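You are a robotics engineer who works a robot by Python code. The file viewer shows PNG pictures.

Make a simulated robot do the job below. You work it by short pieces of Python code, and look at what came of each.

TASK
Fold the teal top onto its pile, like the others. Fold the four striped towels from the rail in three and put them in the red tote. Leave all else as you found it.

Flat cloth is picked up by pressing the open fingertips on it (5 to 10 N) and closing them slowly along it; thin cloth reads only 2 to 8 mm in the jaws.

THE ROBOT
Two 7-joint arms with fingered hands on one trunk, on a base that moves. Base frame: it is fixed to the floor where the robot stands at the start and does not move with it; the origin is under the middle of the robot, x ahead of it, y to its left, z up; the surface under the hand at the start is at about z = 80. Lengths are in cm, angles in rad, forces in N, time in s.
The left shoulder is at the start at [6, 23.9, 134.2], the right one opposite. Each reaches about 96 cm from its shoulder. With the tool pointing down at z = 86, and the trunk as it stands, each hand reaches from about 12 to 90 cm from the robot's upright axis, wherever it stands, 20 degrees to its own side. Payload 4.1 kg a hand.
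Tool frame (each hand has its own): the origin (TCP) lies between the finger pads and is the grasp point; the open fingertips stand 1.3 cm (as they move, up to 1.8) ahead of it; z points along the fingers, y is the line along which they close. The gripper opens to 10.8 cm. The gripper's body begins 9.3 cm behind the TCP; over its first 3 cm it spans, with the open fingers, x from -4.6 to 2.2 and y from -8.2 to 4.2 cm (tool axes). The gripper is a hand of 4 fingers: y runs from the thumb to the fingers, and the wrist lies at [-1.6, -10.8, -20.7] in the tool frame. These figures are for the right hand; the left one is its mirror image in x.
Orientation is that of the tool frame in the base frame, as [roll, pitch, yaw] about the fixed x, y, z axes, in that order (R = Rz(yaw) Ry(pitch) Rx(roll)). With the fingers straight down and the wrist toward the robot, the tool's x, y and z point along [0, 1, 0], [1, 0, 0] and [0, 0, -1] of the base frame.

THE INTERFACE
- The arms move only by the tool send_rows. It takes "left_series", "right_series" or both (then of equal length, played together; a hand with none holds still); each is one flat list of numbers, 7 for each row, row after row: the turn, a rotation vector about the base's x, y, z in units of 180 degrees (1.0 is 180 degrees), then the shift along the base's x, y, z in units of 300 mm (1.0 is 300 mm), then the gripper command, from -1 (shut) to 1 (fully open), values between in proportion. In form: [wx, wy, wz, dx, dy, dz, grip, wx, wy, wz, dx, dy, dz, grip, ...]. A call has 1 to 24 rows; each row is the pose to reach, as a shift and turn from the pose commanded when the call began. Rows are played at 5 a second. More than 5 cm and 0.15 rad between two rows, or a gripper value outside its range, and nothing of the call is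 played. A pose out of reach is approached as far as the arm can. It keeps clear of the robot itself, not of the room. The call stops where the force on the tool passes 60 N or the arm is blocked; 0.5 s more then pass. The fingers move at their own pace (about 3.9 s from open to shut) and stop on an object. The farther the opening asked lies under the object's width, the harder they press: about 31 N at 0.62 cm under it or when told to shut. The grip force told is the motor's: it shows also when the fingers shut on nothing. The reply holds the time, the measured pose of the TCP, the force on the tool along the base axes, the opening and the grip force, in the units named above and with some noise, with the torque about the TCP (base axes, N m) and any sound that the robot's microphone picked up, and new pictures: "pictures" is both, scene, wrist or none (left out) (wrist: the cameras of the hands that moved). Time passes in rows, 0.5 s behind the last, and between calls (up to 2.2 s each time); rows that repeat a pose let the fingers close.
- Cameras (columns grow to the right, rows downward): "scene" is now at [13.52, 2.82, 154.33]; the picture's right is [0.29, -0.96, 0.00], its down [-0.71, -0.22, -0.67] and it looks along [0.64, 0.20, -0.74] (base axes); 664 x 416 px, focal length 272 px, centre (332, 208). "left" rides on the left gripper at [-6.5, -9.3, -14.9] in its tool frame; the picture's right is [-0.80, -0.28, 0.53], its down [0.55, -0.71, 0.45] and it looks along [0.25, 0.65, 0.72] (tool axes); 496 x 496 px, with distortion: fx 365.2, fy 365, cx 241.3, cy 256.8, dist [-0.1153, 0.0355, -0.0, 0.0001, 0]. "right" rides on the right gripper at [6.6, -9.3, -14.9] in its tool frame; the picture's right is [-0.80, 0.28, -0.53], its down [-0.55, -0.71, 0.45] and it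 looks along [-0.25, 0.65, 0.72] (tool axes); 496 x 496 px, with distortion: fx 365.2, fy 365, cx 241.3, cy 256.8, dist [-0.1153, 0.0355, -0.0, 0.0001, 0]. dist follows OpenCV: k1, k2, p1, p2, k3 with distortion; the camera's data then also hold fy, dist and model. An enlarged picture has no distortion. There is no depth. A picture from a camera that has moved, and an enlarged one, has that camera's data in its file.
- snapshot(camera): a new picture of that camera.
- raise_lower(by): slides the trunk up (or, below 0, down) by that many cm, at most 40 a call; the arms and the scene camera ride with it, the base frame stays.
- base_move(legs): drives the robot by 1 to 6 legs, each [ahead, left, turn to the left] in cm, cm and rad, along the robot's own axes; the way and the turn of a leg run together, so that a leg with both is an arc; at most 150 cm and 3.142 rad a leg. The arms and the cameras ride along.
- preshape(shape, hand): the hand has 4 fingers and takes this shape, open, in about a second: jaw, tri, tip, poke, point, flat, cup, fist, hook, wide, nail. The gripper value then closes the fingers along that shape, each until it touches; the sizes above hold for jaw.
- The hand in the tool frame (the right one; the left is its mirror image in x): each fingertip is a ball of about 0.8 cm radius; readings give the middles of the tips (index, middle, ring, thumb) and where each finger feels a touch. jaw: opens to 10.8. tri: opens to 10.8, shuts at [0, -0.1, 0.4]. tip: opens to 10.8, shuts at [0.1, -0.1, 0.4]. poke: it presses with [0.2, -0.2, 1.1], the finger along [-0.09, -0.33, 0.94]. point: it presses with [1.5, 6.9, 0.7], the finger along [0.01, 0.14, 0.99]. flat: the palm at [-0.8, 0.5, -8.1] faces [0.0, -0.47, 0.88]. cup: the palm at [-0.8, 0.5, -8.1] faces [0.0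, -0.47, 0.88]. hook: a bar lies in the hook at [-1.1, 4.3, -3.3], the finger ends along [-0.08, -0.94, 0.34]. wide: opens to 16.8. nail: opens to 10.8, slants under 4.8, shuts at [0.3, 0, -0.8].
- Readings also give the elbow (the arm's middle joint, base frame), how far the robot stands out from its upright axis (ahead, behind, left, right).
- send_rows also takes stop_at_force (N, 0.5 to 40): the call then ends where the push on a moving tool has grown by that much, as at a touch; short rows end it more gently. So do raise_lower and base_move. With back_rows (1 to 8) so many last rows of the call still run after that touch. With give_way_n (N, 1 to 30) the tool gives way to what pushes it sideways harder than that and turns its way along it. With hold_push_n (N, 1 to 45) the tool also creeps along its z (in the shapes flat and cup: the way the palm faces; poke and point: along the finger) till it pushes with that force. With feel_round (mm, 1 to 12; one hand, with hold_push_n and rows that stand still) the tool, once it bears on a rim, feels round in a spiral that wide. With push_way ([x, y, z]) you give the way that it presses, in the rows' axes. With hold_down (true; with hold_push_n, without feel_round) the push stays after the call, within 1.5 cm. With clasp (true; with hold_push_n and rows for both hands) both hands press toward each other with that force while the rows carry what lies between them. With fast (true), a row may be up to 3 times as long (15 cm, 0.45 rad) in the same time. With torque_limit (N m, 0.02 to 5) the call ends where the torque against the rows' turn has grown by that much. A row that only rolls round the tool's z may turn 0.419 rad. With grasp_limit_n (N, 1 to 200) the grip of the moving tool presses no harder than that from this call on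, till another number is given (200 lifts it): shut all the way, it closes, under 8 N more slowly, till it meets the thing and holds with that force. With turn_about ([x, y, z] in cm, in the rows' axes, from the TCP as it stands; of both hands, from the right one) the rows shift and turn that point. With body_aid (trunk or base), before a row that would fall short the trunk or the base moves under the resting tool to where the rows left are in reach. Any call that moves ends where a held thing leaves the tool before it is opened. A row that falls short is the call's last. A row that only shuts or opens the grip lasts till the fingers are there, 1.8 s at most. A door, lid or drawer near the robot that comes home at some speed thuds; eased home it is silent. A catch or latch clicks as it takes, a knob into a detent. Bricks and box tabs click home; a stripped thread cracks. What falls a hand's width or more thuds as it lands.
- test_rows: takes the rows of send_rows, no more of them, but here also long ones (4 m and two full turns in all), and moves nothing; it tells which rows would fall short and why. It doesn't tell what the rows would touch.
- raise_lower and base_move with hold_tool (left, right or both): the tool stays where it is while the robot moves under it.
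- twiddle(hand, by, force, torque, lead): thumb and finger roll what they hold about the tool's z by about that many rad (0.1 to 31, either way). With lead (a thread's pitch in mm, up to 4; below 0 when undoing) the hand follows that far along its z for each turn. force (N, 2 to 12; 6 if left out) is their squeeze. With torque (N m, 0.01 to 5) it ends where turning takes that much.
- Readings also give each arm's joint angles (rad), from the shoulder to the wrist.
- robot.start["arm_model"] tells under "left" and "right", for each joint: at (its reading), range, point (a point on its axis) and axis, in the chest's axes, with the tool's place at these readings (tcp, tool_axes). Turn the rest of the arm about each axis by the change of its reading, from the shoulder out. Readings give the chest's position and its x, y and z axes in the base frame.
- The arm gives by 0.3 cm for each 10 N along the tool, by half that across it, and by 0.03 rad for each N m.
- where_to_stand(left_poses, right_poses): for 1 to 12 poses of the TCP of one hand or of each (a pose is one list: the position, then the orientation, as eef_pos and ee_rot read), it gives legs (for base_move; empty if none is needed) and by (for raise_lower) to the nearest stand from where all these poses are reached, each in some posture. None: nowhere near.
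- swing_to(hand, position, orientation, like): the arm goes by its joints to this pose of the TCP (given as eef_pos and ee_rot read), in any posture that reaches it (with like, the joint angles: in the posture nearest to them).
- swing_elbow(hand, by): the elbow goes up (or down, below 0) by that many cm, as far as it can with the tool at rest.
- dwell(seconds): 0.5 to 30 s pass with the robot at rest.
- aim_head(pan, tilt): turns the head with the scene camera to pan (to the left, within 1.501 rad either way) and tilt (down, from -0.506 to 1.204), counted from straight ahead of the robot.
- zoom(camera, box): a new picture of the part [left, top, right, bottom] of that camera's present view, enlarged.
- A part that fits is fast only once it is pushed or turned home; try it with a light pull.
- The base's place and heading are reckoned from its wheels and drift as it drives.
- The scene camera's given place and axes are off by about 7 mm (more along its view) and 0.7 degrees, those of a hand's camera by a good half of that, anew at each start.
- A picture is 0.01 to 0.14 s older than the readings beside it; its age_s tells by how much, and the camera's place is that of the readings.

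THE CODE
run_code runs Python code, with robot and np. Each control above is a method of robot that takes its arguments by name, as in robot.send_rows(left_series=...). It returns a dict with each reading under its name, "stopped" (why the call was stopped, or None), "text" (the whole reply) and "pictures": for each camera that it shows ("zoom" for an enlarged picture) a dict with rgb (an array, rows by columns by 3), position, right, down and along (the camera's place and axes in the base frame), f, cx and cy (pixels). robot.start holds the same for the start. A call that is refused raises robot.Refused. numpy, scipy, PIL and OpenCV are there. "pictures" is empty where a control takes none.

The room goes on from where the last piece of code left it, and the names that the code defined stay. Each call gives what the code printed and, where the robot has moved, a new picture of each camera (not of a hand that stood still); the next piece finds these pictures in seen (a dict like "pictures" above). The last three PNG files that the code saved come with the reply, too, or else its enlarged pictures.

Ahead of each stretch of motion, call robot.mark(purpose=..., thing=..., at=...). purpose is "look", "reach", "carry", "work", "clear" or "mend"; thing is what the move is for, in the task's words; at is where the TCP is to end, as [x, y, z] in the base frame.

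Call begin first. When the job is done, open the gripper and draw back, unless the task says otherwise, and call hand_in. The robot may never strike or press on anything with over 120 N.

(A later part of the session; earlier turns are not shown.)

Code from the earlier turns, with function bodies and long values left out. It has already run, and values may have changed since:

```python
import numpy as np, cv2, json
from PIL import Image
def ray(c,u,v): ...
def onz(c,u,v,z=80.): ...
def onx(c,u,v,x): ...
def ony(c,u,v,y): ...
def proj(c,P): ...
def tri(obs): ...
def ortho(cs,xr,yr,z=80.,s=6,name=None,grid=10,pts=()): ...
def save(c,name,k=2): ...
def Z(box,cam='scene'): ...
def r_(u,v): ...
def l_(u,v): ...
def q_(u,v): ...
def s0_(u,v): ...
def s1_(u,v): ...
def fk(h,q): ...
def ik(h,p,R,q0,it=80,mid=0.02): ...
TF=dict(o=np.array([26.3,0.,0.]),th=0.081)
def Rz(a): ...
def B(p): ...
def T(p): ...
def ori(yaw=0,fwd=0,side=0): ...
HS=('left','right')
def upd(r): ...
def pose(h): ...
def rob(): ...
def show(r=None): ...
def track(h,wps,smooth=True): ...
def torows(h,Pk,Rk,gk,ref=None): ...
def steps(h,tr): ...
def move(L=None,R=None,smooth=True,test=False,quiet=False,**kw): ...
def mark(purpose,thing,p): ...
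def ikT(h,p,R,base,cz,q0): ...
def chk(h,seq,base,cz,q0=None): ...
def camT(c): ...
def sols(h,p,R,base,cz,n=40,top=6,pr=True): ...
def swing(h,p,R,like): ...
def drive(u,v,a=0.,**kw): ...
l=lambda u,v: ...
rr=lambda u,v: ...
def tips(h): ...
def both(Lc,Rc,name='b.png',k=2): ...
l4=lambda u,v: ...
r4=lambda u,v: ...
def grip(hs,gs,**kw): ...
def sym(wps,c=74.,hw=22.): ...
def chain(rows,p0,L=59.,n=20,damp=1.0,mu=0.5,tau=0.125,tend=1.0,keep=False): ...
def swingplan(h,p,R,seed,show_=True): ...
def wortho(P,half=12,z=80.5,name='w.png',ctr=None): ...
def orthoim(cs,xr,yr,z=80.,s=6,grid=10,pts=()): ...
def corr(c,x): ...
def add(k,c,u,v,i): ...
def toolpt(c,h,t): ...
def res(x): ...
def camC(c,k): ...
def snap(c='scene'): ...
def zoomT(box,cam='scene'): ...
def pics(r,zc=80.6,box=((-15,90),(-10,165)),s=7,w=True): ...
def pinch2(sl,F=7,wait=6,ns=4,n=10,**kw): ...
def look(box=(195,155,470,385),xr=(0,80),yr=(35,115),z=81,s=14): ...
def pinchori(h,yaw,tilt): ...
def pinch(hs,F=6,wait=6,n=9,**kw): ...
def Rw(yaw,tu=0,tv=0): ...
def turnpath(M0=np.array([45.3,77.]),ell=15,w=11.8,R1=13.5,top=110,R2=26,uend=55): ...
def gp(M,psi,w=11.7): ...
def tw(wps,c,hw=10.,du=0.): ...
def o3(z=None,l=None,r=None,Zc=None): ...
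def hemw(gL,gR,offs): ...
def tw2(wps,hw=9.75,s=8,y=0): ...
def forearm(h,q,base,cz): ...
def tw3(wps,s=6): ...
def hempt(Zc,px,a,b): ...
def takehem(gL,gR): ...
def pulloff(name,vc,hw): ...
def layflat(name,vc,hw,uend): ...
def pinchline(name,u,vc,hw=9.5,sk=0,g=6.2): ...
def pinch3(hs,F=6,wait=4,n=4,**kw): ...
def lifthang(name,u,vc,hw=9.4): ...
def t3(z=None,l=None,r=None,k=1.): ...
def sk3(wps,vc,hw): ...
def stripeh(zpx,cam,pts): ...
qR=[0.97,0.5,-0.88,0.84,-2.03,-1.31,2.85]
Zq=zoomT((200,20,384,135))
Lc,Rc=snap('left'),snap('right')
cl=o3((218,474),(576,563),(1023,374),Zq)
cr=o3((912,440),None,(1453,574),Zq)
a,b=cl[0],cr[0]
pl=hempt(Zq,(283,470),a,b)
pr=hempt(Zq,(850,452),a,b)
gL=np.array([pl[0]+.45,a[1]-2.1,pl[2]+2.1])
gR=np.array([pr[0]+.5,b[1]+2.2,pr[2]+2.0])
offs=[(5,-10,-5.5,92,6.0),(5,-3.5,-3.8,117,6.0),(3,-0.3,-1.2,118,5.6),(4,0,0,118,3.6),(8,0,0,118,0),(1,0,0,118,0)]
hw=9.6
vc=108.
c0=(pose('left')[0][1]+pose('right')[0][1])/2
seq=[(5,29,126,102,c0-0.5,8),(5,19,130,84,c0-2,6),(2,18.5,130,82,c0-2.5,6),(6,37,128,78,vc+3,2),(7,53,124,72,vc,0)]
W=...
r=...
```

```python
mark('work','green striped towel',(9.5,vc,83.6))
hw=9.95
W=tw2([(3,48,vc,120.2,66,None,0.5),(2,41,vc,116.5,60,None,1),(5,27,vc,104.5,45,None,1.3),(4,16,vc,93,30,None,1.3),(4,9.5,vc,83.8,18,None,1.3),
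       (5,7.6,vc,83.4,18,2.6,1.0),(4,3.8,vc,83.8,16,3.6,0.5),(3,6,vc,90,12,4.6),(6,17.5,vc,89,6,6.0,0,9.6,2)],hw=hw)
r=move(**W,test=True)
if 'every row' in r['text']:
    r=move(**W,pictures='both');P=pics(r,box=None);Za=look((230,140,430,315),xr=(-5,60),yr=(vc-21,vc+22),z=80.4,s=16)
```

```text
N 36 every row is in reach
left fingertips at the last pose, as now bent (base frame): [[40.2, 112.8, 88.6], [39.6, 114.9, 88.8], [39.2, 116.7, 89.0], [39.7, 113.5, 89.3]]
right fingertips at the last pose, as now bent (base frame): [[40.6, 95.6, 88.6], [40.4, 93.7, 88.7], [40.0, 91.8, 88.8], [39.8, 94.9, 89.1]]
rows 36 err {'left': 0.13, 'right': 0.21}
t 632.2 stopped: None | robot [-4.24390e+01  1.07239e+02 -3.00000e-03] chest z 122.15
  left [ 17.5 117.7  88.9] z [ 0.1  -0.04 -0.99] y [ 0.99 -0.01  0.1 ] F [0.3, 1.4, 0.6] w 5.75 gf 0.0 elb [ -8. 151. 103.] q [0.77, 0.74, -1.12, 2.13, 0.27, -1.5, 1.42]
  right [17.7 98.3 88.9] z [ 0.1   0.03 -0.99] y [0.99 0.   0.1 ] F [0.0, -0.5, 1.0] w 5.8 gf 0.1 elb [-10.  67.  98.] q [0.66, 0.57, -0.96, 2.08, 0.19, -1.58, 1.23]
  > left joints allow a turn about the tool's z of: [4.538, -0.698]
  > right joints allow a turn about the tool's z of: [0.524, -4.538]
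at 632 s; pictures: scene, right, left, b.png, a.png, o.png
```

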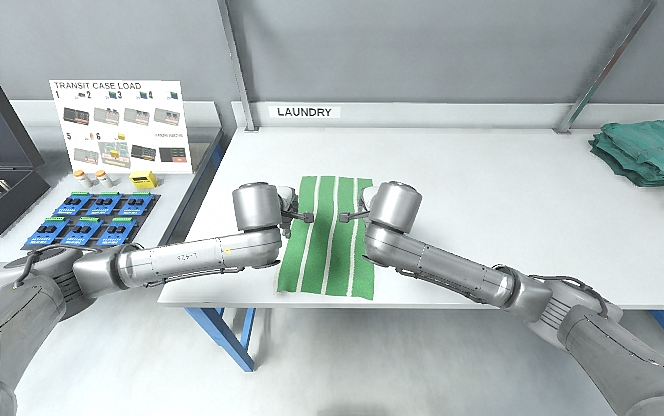

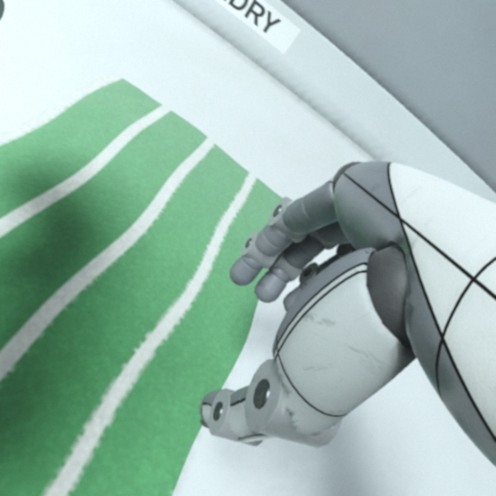

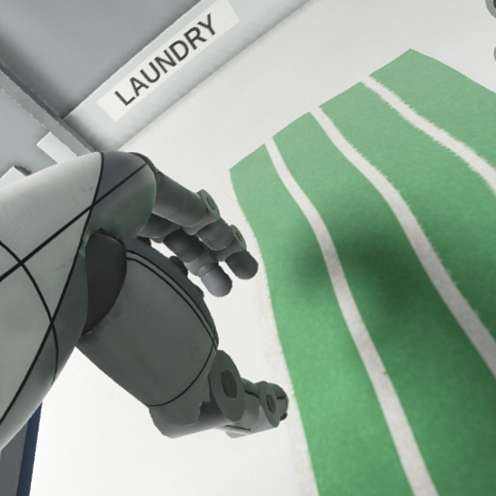

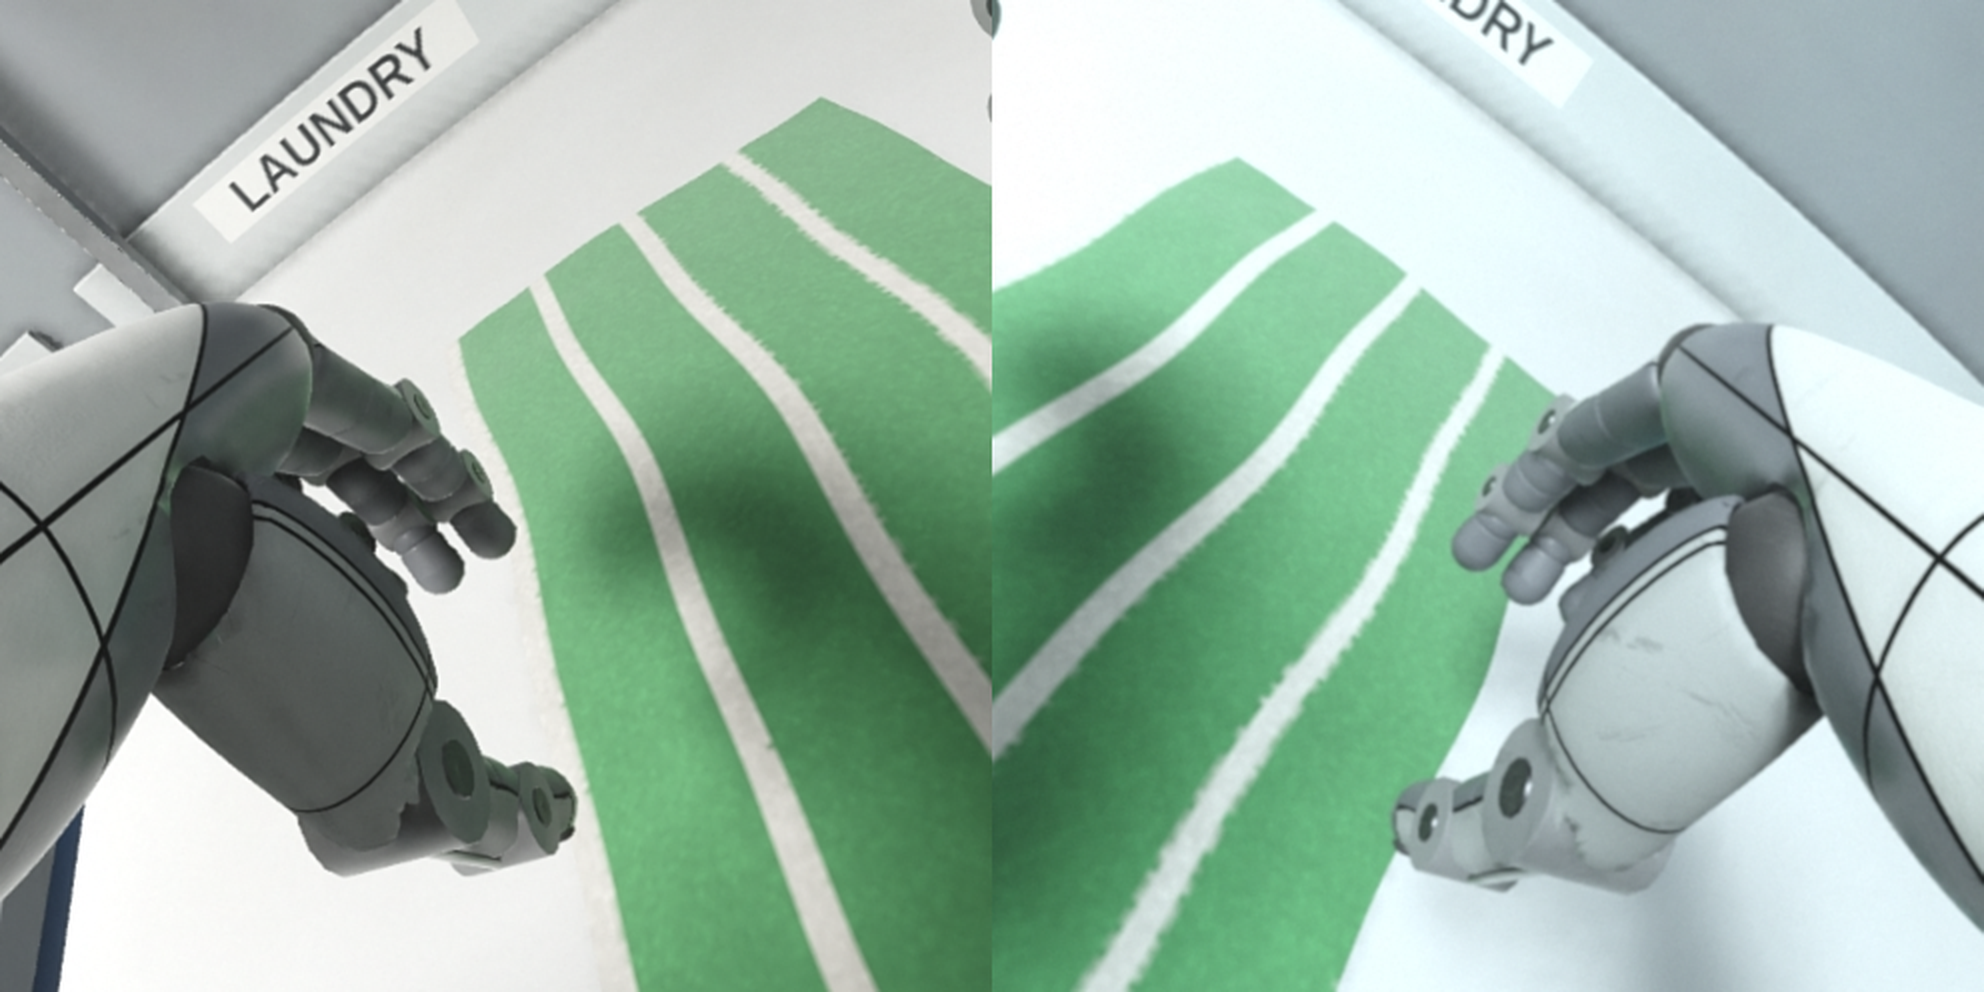

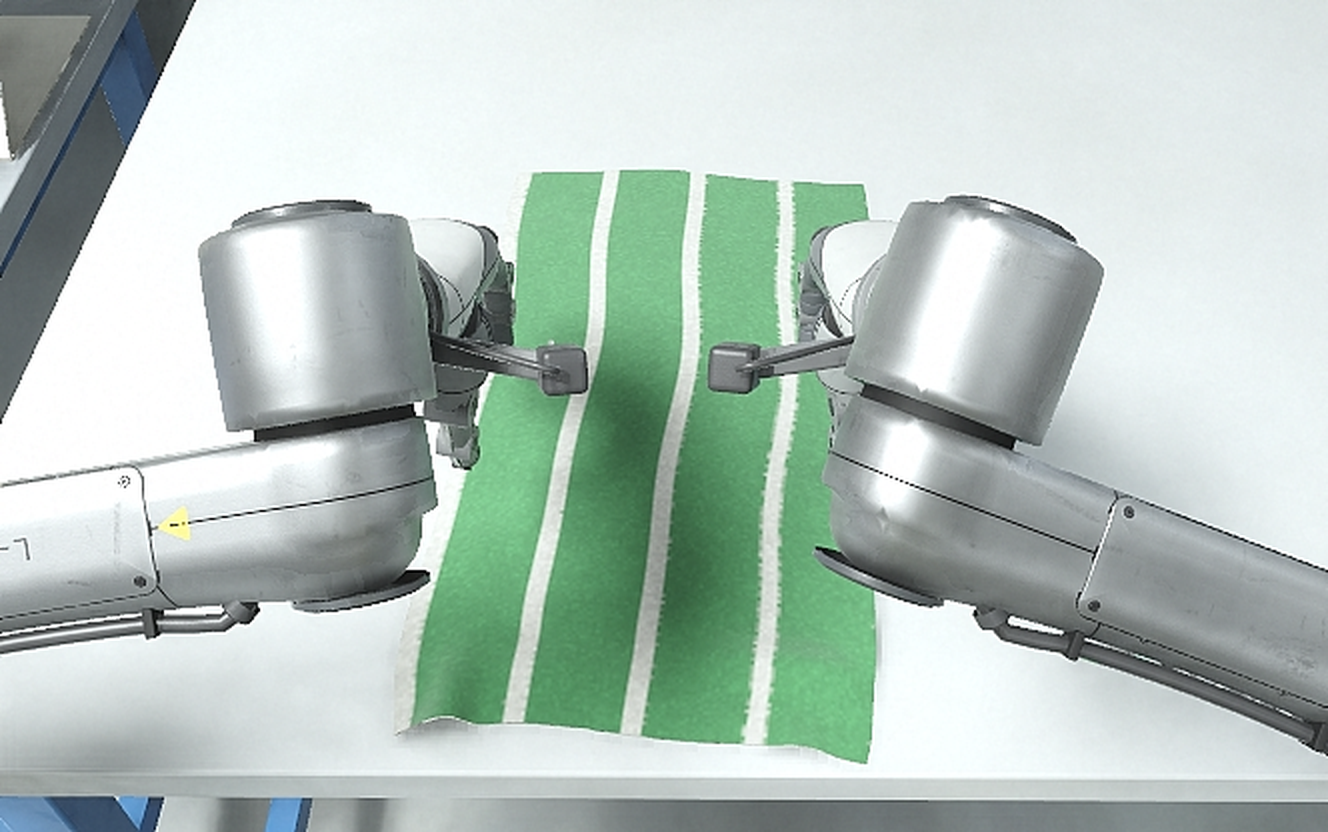

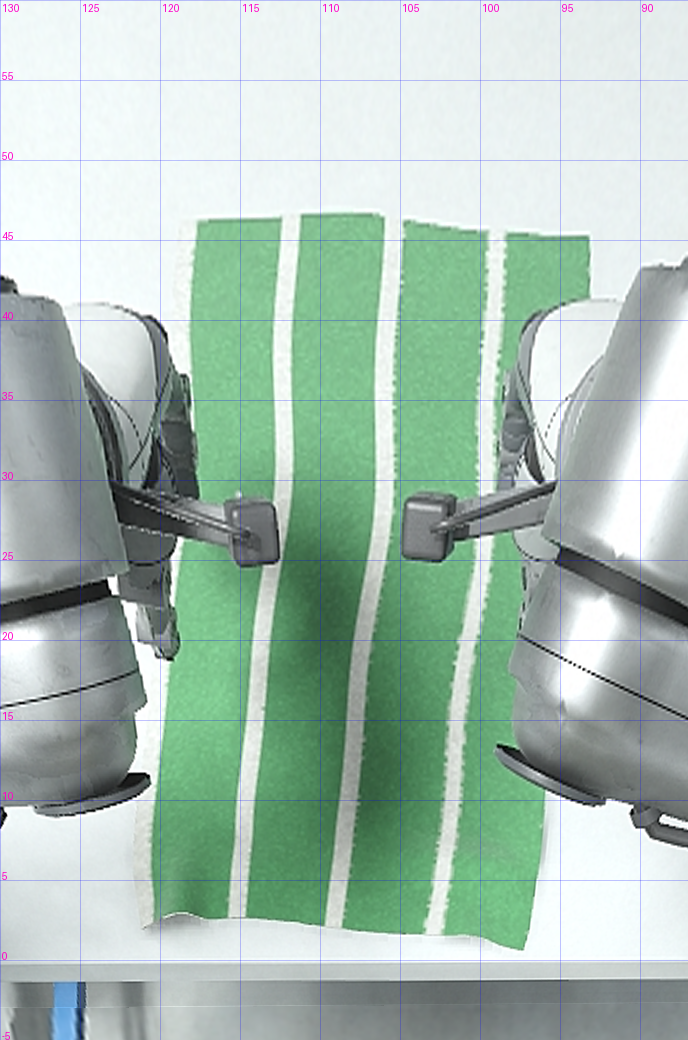

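```python
pL=(16.4,117.5,82.4);pR=(15.2,98.6,82.4)
mark('reach','green striped towel',(15.8,108,81.4))
W=dict(L=[(4,pL,ori(-4,0.6,0),5.7)],R=[(4,pR,ori(-4,0.4,0),5.7)])
r=move(**W,test=True)
if 'every row' in r['text']:
    r=move(**W)
    r=pinch3(HS,F=7.5,wait=4,n=8,pictures='both')
    A=zoomT((130,250,310,430),'right');Bq=zoomT((170,240,350,420),'left')
    Image.fromarray(np.hstack([cv2.resize(Bq['rgb'],(900,900),interpolation=cv2.INTER_CUBIC),cv2.resize(A['rgb'],(900,900),interpolation=cv2.INTER_CUBIC)])).save('b.png')
    Za=look((230,140,430,315),xr=(-5,60),yr=(vc-21,vc+22),z=80.4,s=16)
```

```text
N 4 every row is in reach
left fingertips at the last pose, as now bent (base frame): [[41.6, 112.7, 82.1], [41.6, 114.6, 82.1], [41.8, 116.3, 82.5], [34.1, 114.3, 82.1]]
right fingertips at the last pose, as now bent (base frame): [[41.1, 95.5, 82.1], [41.0, 93.6, 82.1], [41.0, 91.8, 82.5], [33.5, 94.5, 82.1]]
rows 4 err {'left': 0.07, 'right': 0.02}
t 633.5 stopped: None | robot [-4.24390e+01  1.07239e+02 -3.00000e-03] chest z 122.01
  left [ 16.4 117.5  82.4] z [ 0. -0. -1.] y [ 1.   -0.07  0.  ] F [1.2, 1.6, -1.1] w 5.75 gf 0.0 elb [ -9. 151. 102.] q [0.74, 0.72, -1.19, 2.03, 0.3, -1.4, 1.37]
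  right [15.2 98.6 82.4] z [ 0.01  0.   -1.  ] y [ 1.   -0.07  0.01] F [-0.8, -0.9, 0.7] w 5.81 gf 0.1 elb [-12.  69.  95.] q [0.6, 0.52, -1.02, 2.01, 0.15, -1.61, 1.3]
  > left joints allow a turn about the tool's z of: [4.363, -0.698]
  > right joints allow a turn about the tool's z of: [0.524, -4.538]
t 639.0 stopped: None | robot [-4.24390e+01  1.07239e+02 -3.00000e-03] chest z 122.02
  left [ 16.4 117.5  81.4] z [ 0.01 -0.01 -1.  ] y [ 1.   -0.07  0.01] F [-0.3, -1.2, 7.1] w 0.0 gf 31.2 elb [ -9. 151. 101.] q [0.73, 0.71, -1.19, 2.01, 0.28, -1.37, 1.36]
  right [15.2 98.8 81.4] z [ 0.01  0.01 -1.  ] y [ 1.   -0.07  0.01] F [-1.5, -0.1, 7.7] w 0.0 gf 30.4 elb [-12.  69.  95.] q [0.59, 0.52, -1.03, 1.98, 0.13, -1.58, 1.3]
  > left_mean force: [-0.28, -0.14, 6.27]
  > right_mean force: [-0.78, -0.75, 5.93]
  > left joints allow a turn about the tool's z of: [1.222, -0.698]
  > right joints allow a turn about the tool's z of: [0.524, -4.538]
[[[16.8, 116.5, 80.9], [16.7, 118.8, 81.0], [16.4, 120.2, 81.4], [15.4, 117.5, 81.0]], [[15.4, 99.8, 81.0], [15.2, 97.4, 81.0], [14.8, 96.1, 81.3], [14.2, 98.9, 81.0]]]
at 639 s; pictures: scene, right, left, b.png, a.png, o.png
```

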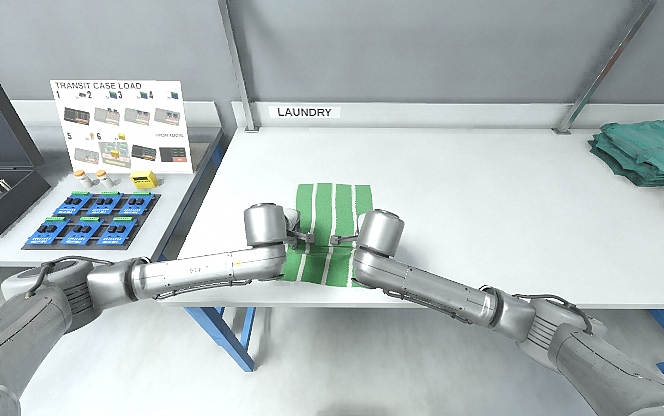

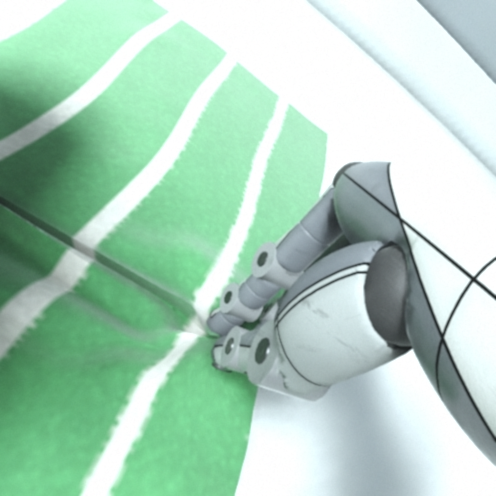

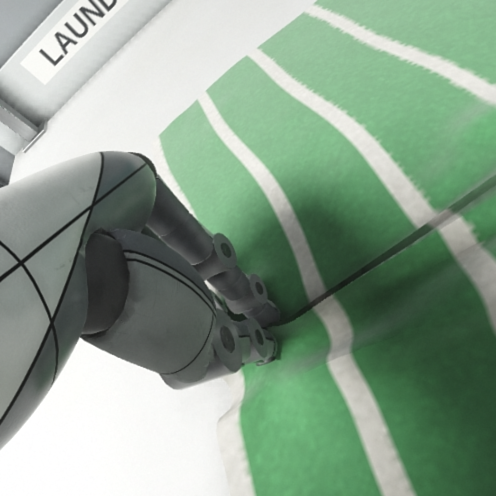

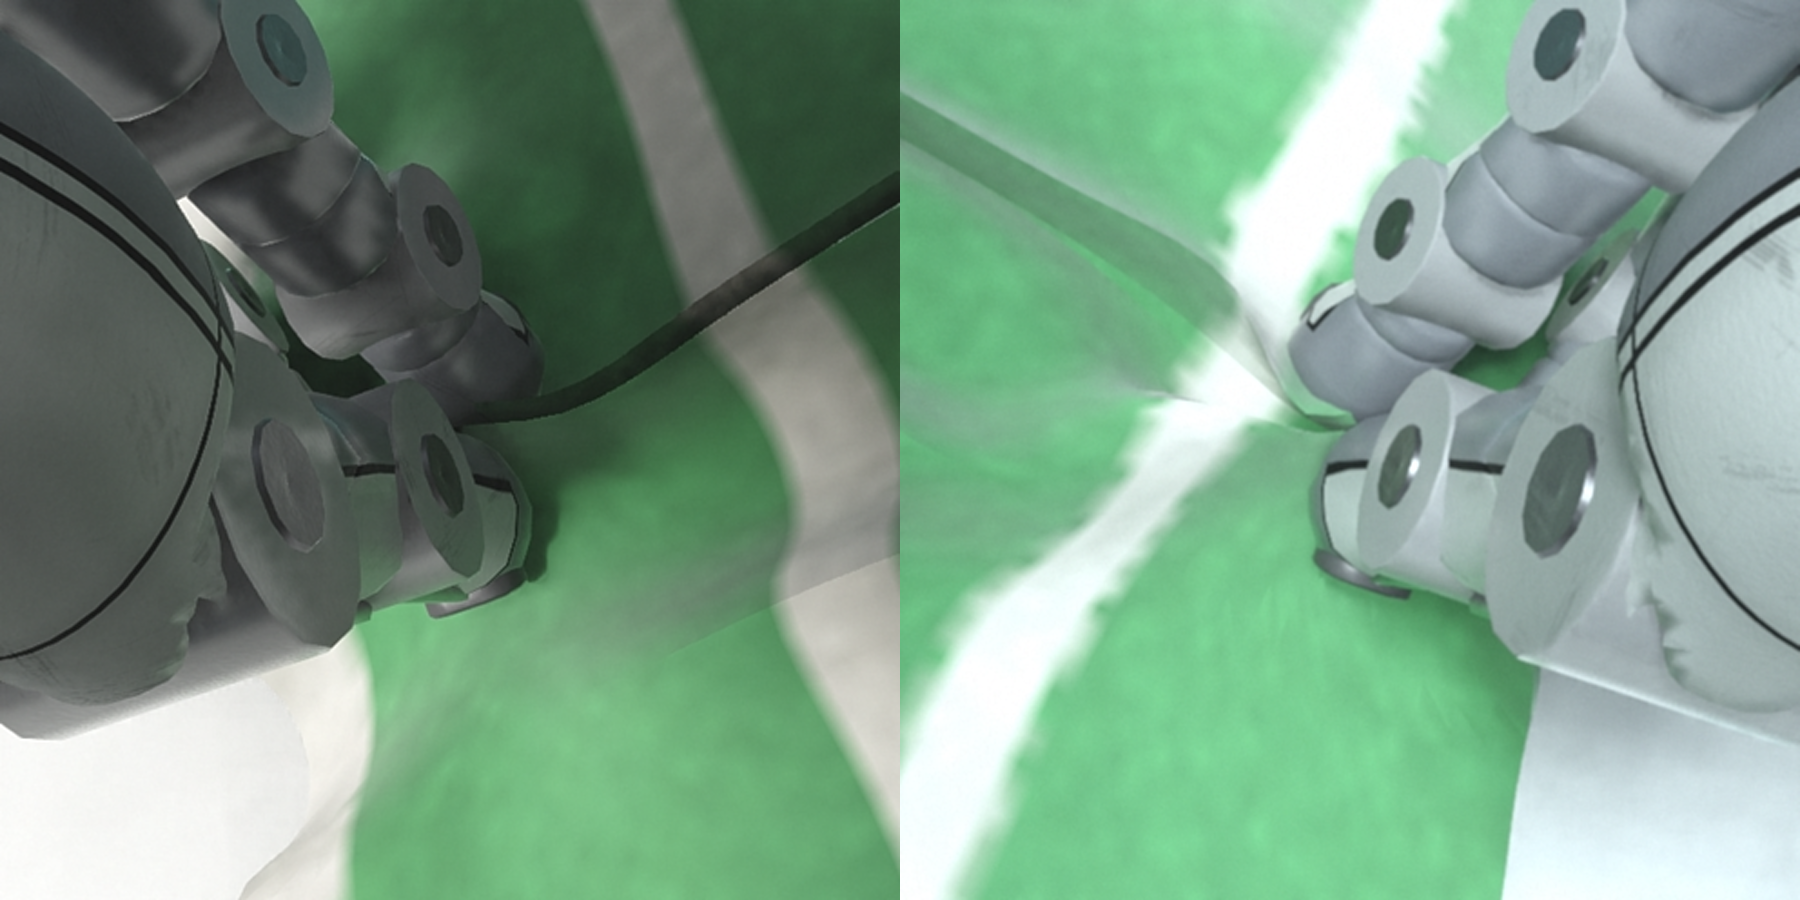

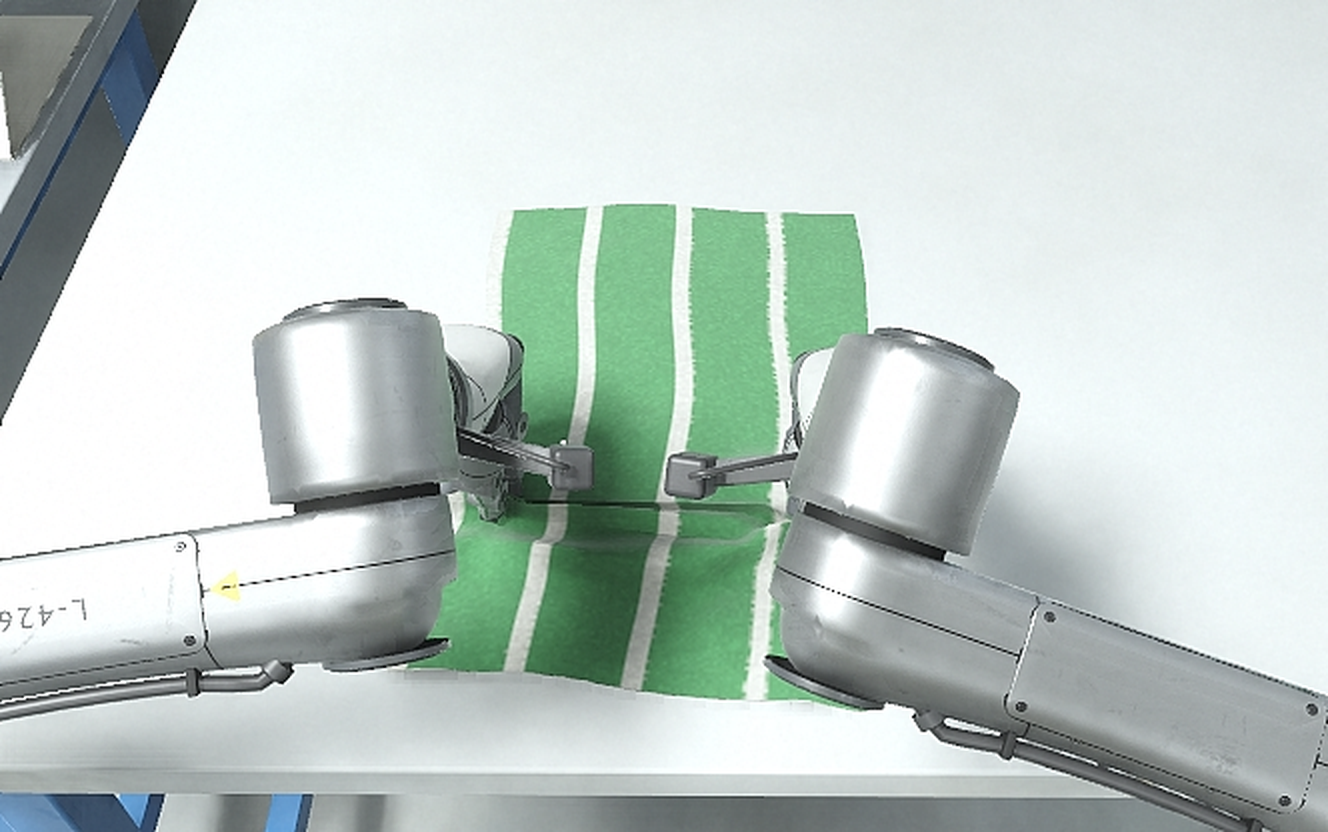

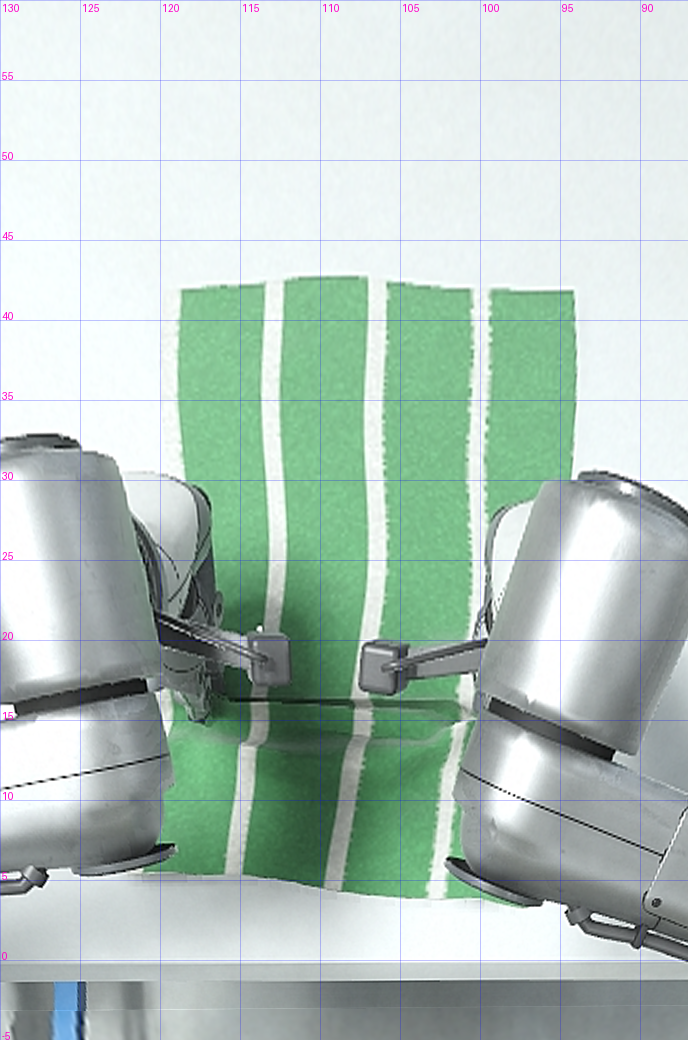

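```python
mark('carry','green striped towel',(20,-27,87))
W=dict(L=[(4,(16.8,117.4,87),ori(-3,3,-1),None)],R=[(4,(16.0,98.8,87),ori(-3,3,1),None)])
r=move(**W,pictures='both');P=pics(r,box=None);save(zoomT((230,140,430,315)),'a.png');print([tips(h).round(1).tolist() for h in HS])
```

```text
rows 4 err {'left': 0.47, 'right': 0.44}
t 640.3 stopped: None | robot [-4.24390e+01  1.07239e+02 -3.00000e-03] chest z 122.05
  left [ 16.8 117.5  86.5] z [ 0.05 -0.01 -1.  ] y [ 1.   -0.05  0.05] F [-0.7, -1.2, 1.2] w 0.0 gf 31.0 elb [ -8. 151. 103.] q [0.77, 0.74, -1.15, 2.1, 0.3, -1.47, 1.39]
  right [16.  98.7 86.6] z [ 0.04  0.01 -1.  ] y [ 1.   -0.05  0.04] F [0.6, 1.1, -0.6] w 0.0 gf 30.9 elb [-11.  69.  96.] q [0.64, 0.53, -0.97, 2.07, 0.18, -1.66, 1.26]
  > left joints allow a turn about the tool's z of: [4.363, -0.698]
  > right joints allow a turn about the tool's z of: [0.524, -4.538]
[[[17.2, 116.6, 86.1], [17.1, 118.9, 86.2], [16.8, 120.2, 86.5], [15.8, 117.5, 86.1]], [[16.4, 99.7, 86.1], [16.1, 97.3, 86.2], [15.7, 96.0, 86.5], [15.0, 98.8, 86.2]]]
at 640 s; pictures: scene, right, left, b.png, a.png
```

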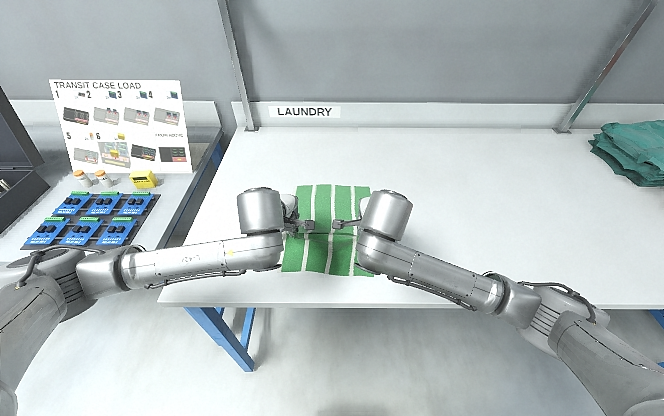

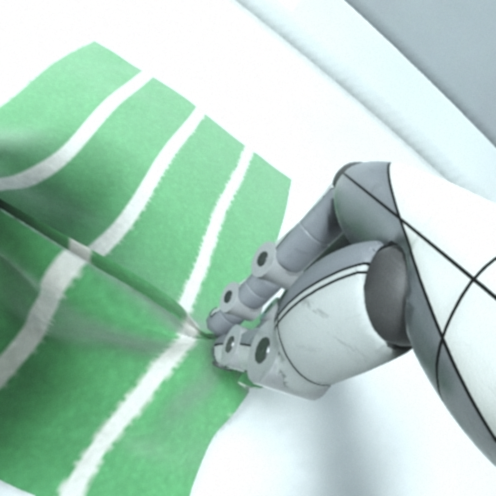

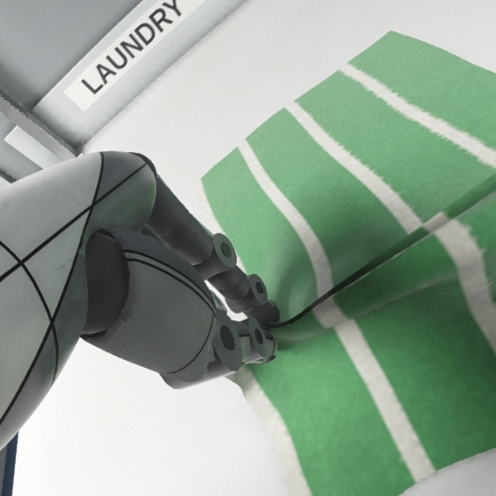

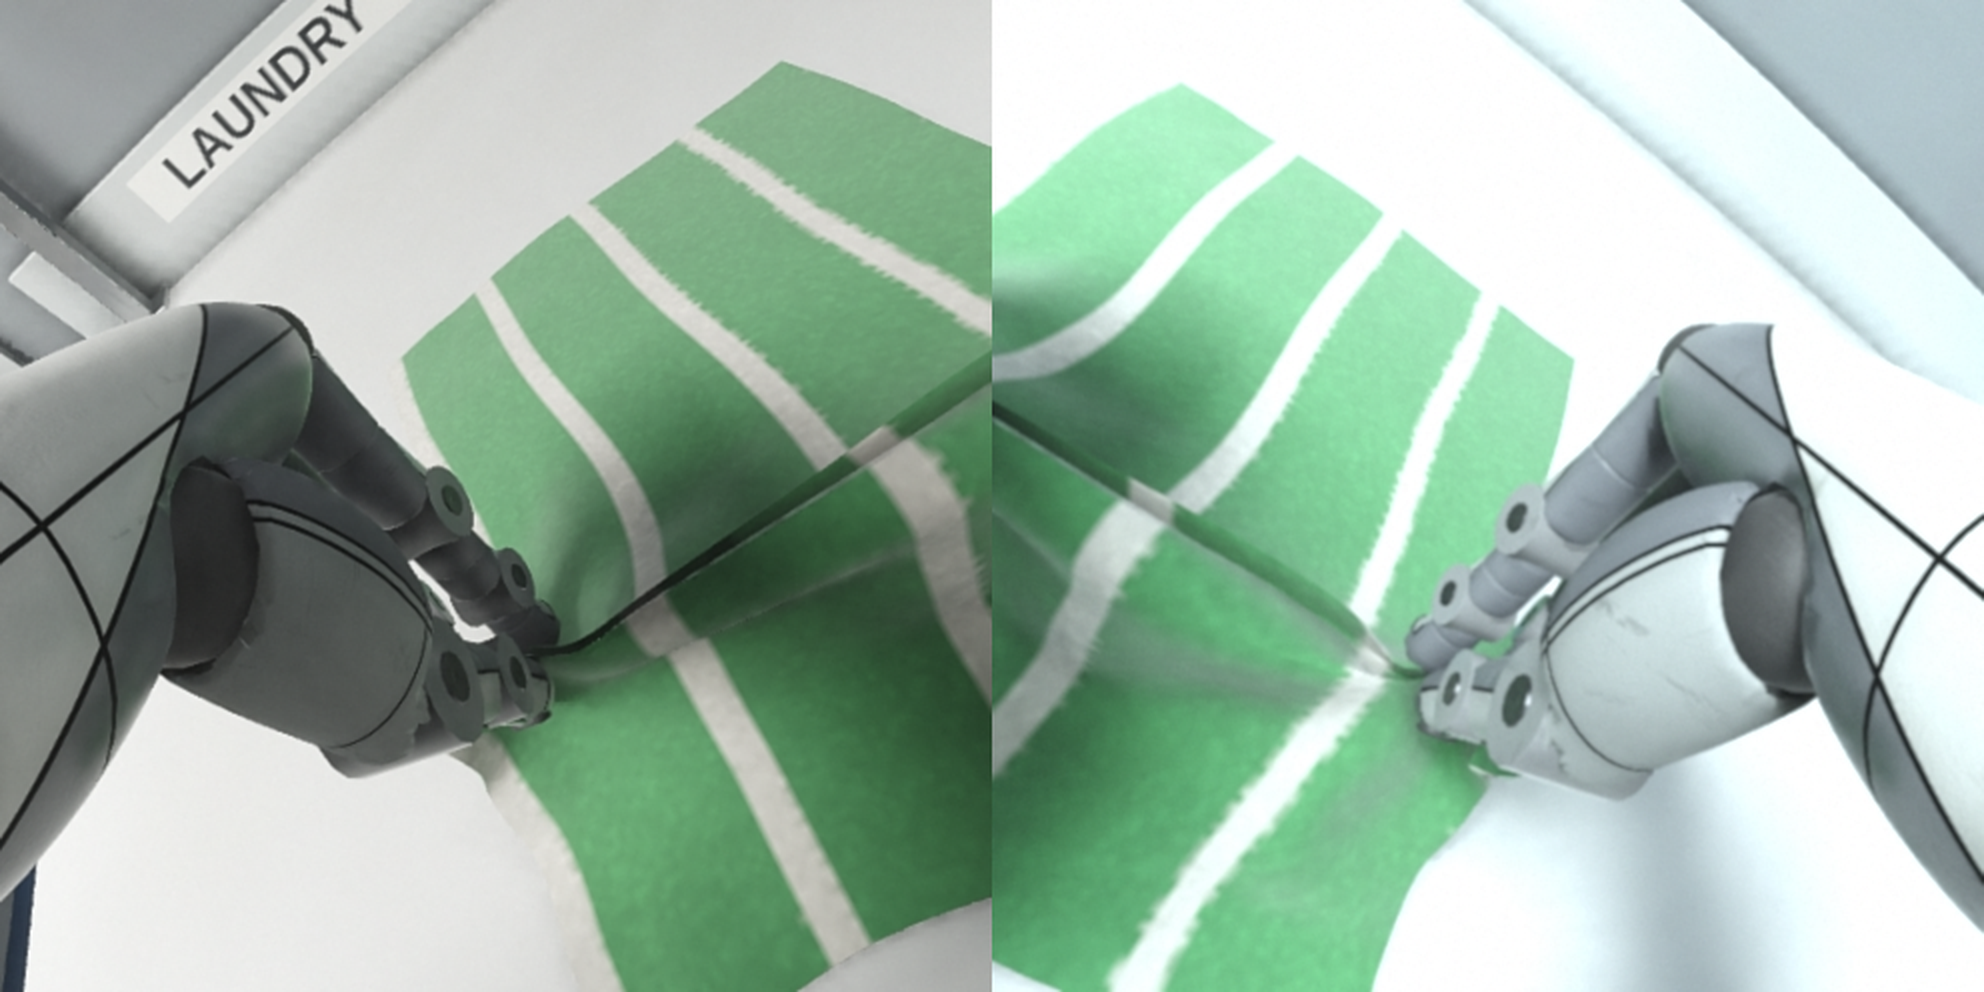

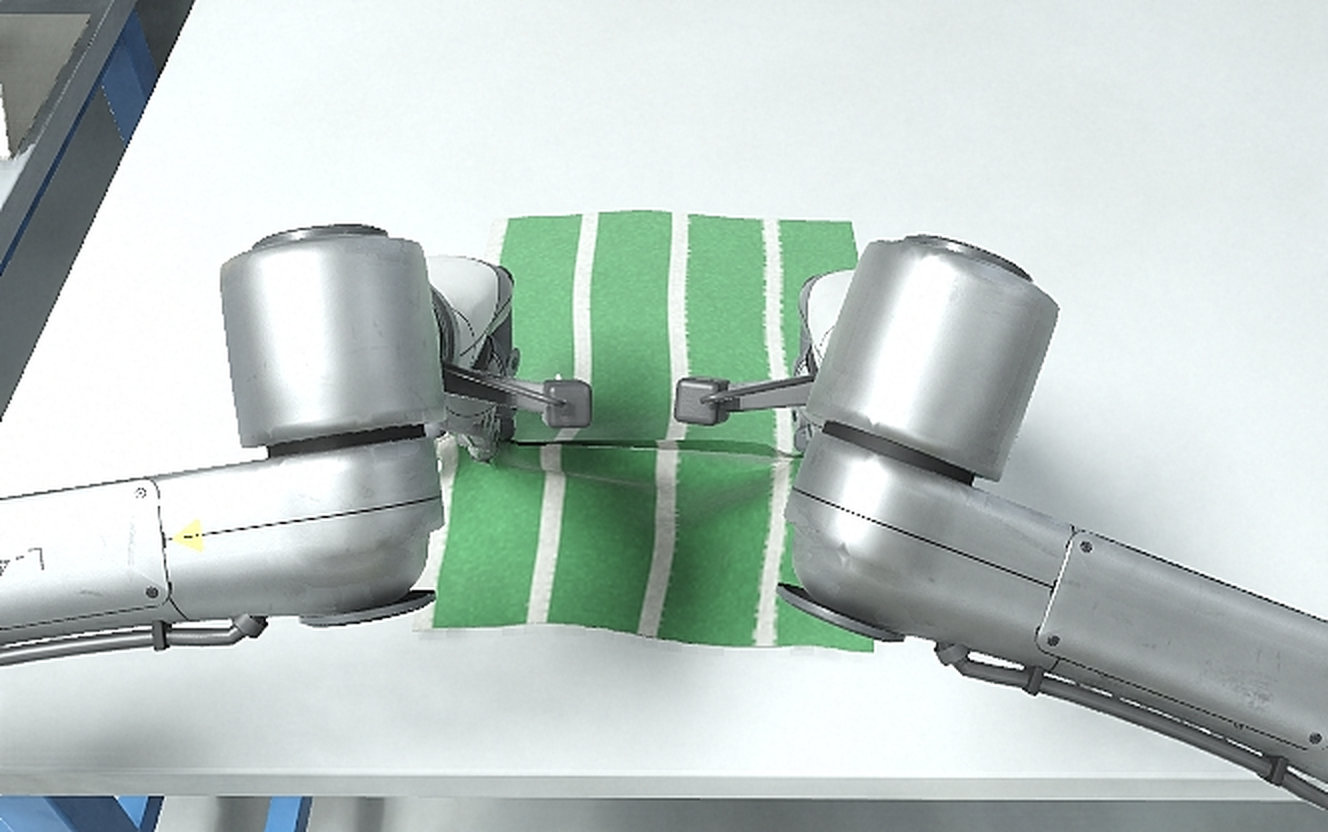

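```python
vc=108.1;hw=9.3
W=tw2([(4,18.5,vc,96,14,None,0,hw,4),(4,23,vc,110,34,None,0,hw,6),(4,21,vc,122,50,None,0,hw,6)])
r=move(**W,test=True)
if 'every row' in r['text']:
    r=move(**W,pictures='both');P=pics(r,box=None);Zq=zoomT((230,20,430,260));save(Zq,'a.png');Lc,Rc=P['left'],P['right']
```

```text
N 12 every row is in reach
left fingertips at the last pose, as now bent (base frame): [[43.1, 112.8, 122.0], [43.1, 115.1, 121.9], [42.5, 116.4, 121.7], [42.2, 113.6, 121.0]]
right fingertips at the last pose, as now bent (base frame): [[43.6, 96.2, 122.0], [43.6, 93.8, 121.9], [43.4, 92.4, 121.8], [42.7, 95.2, 121.1]]
rows 12 err {'left': 0.1, 'right': 0.08}
t 643.3 stopped: None | robot [-4.24390e+01  1.07239e+02 -3.00000e-03] chest z 122.12
  left [ 21.1 117.4 122. ] z [ 0.76 -0.1  -0.64] y [ 0.64 -0.    0.77] F [0.9, 1.4, -4.4] w 0.0 gf 31.5 elb [ -3. 152. 114.] q [1.05, 0.85, -0.96, 2.36, -0.09, -1.57, 1.41]
  right [ 21.1  98.8 122. ] z [ 0.77  0.11 -0.63] y [0.64 0.   0.77] F [1.9, 1.7, -0.6] w 0.0 gf 30.8 elb [ -3.  67. 108.] q [0.96, 0.65, -0.83, 2.32, -0.16, -1.59, 1.21]
  > left joints allow a turn about the tool's z of: [1.745, -0.698]
  > right joints allow a turn about the tool's z of: [0.698, -5.76]
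at 644 s; pictures: scene, right, left, b.png, a.png
```

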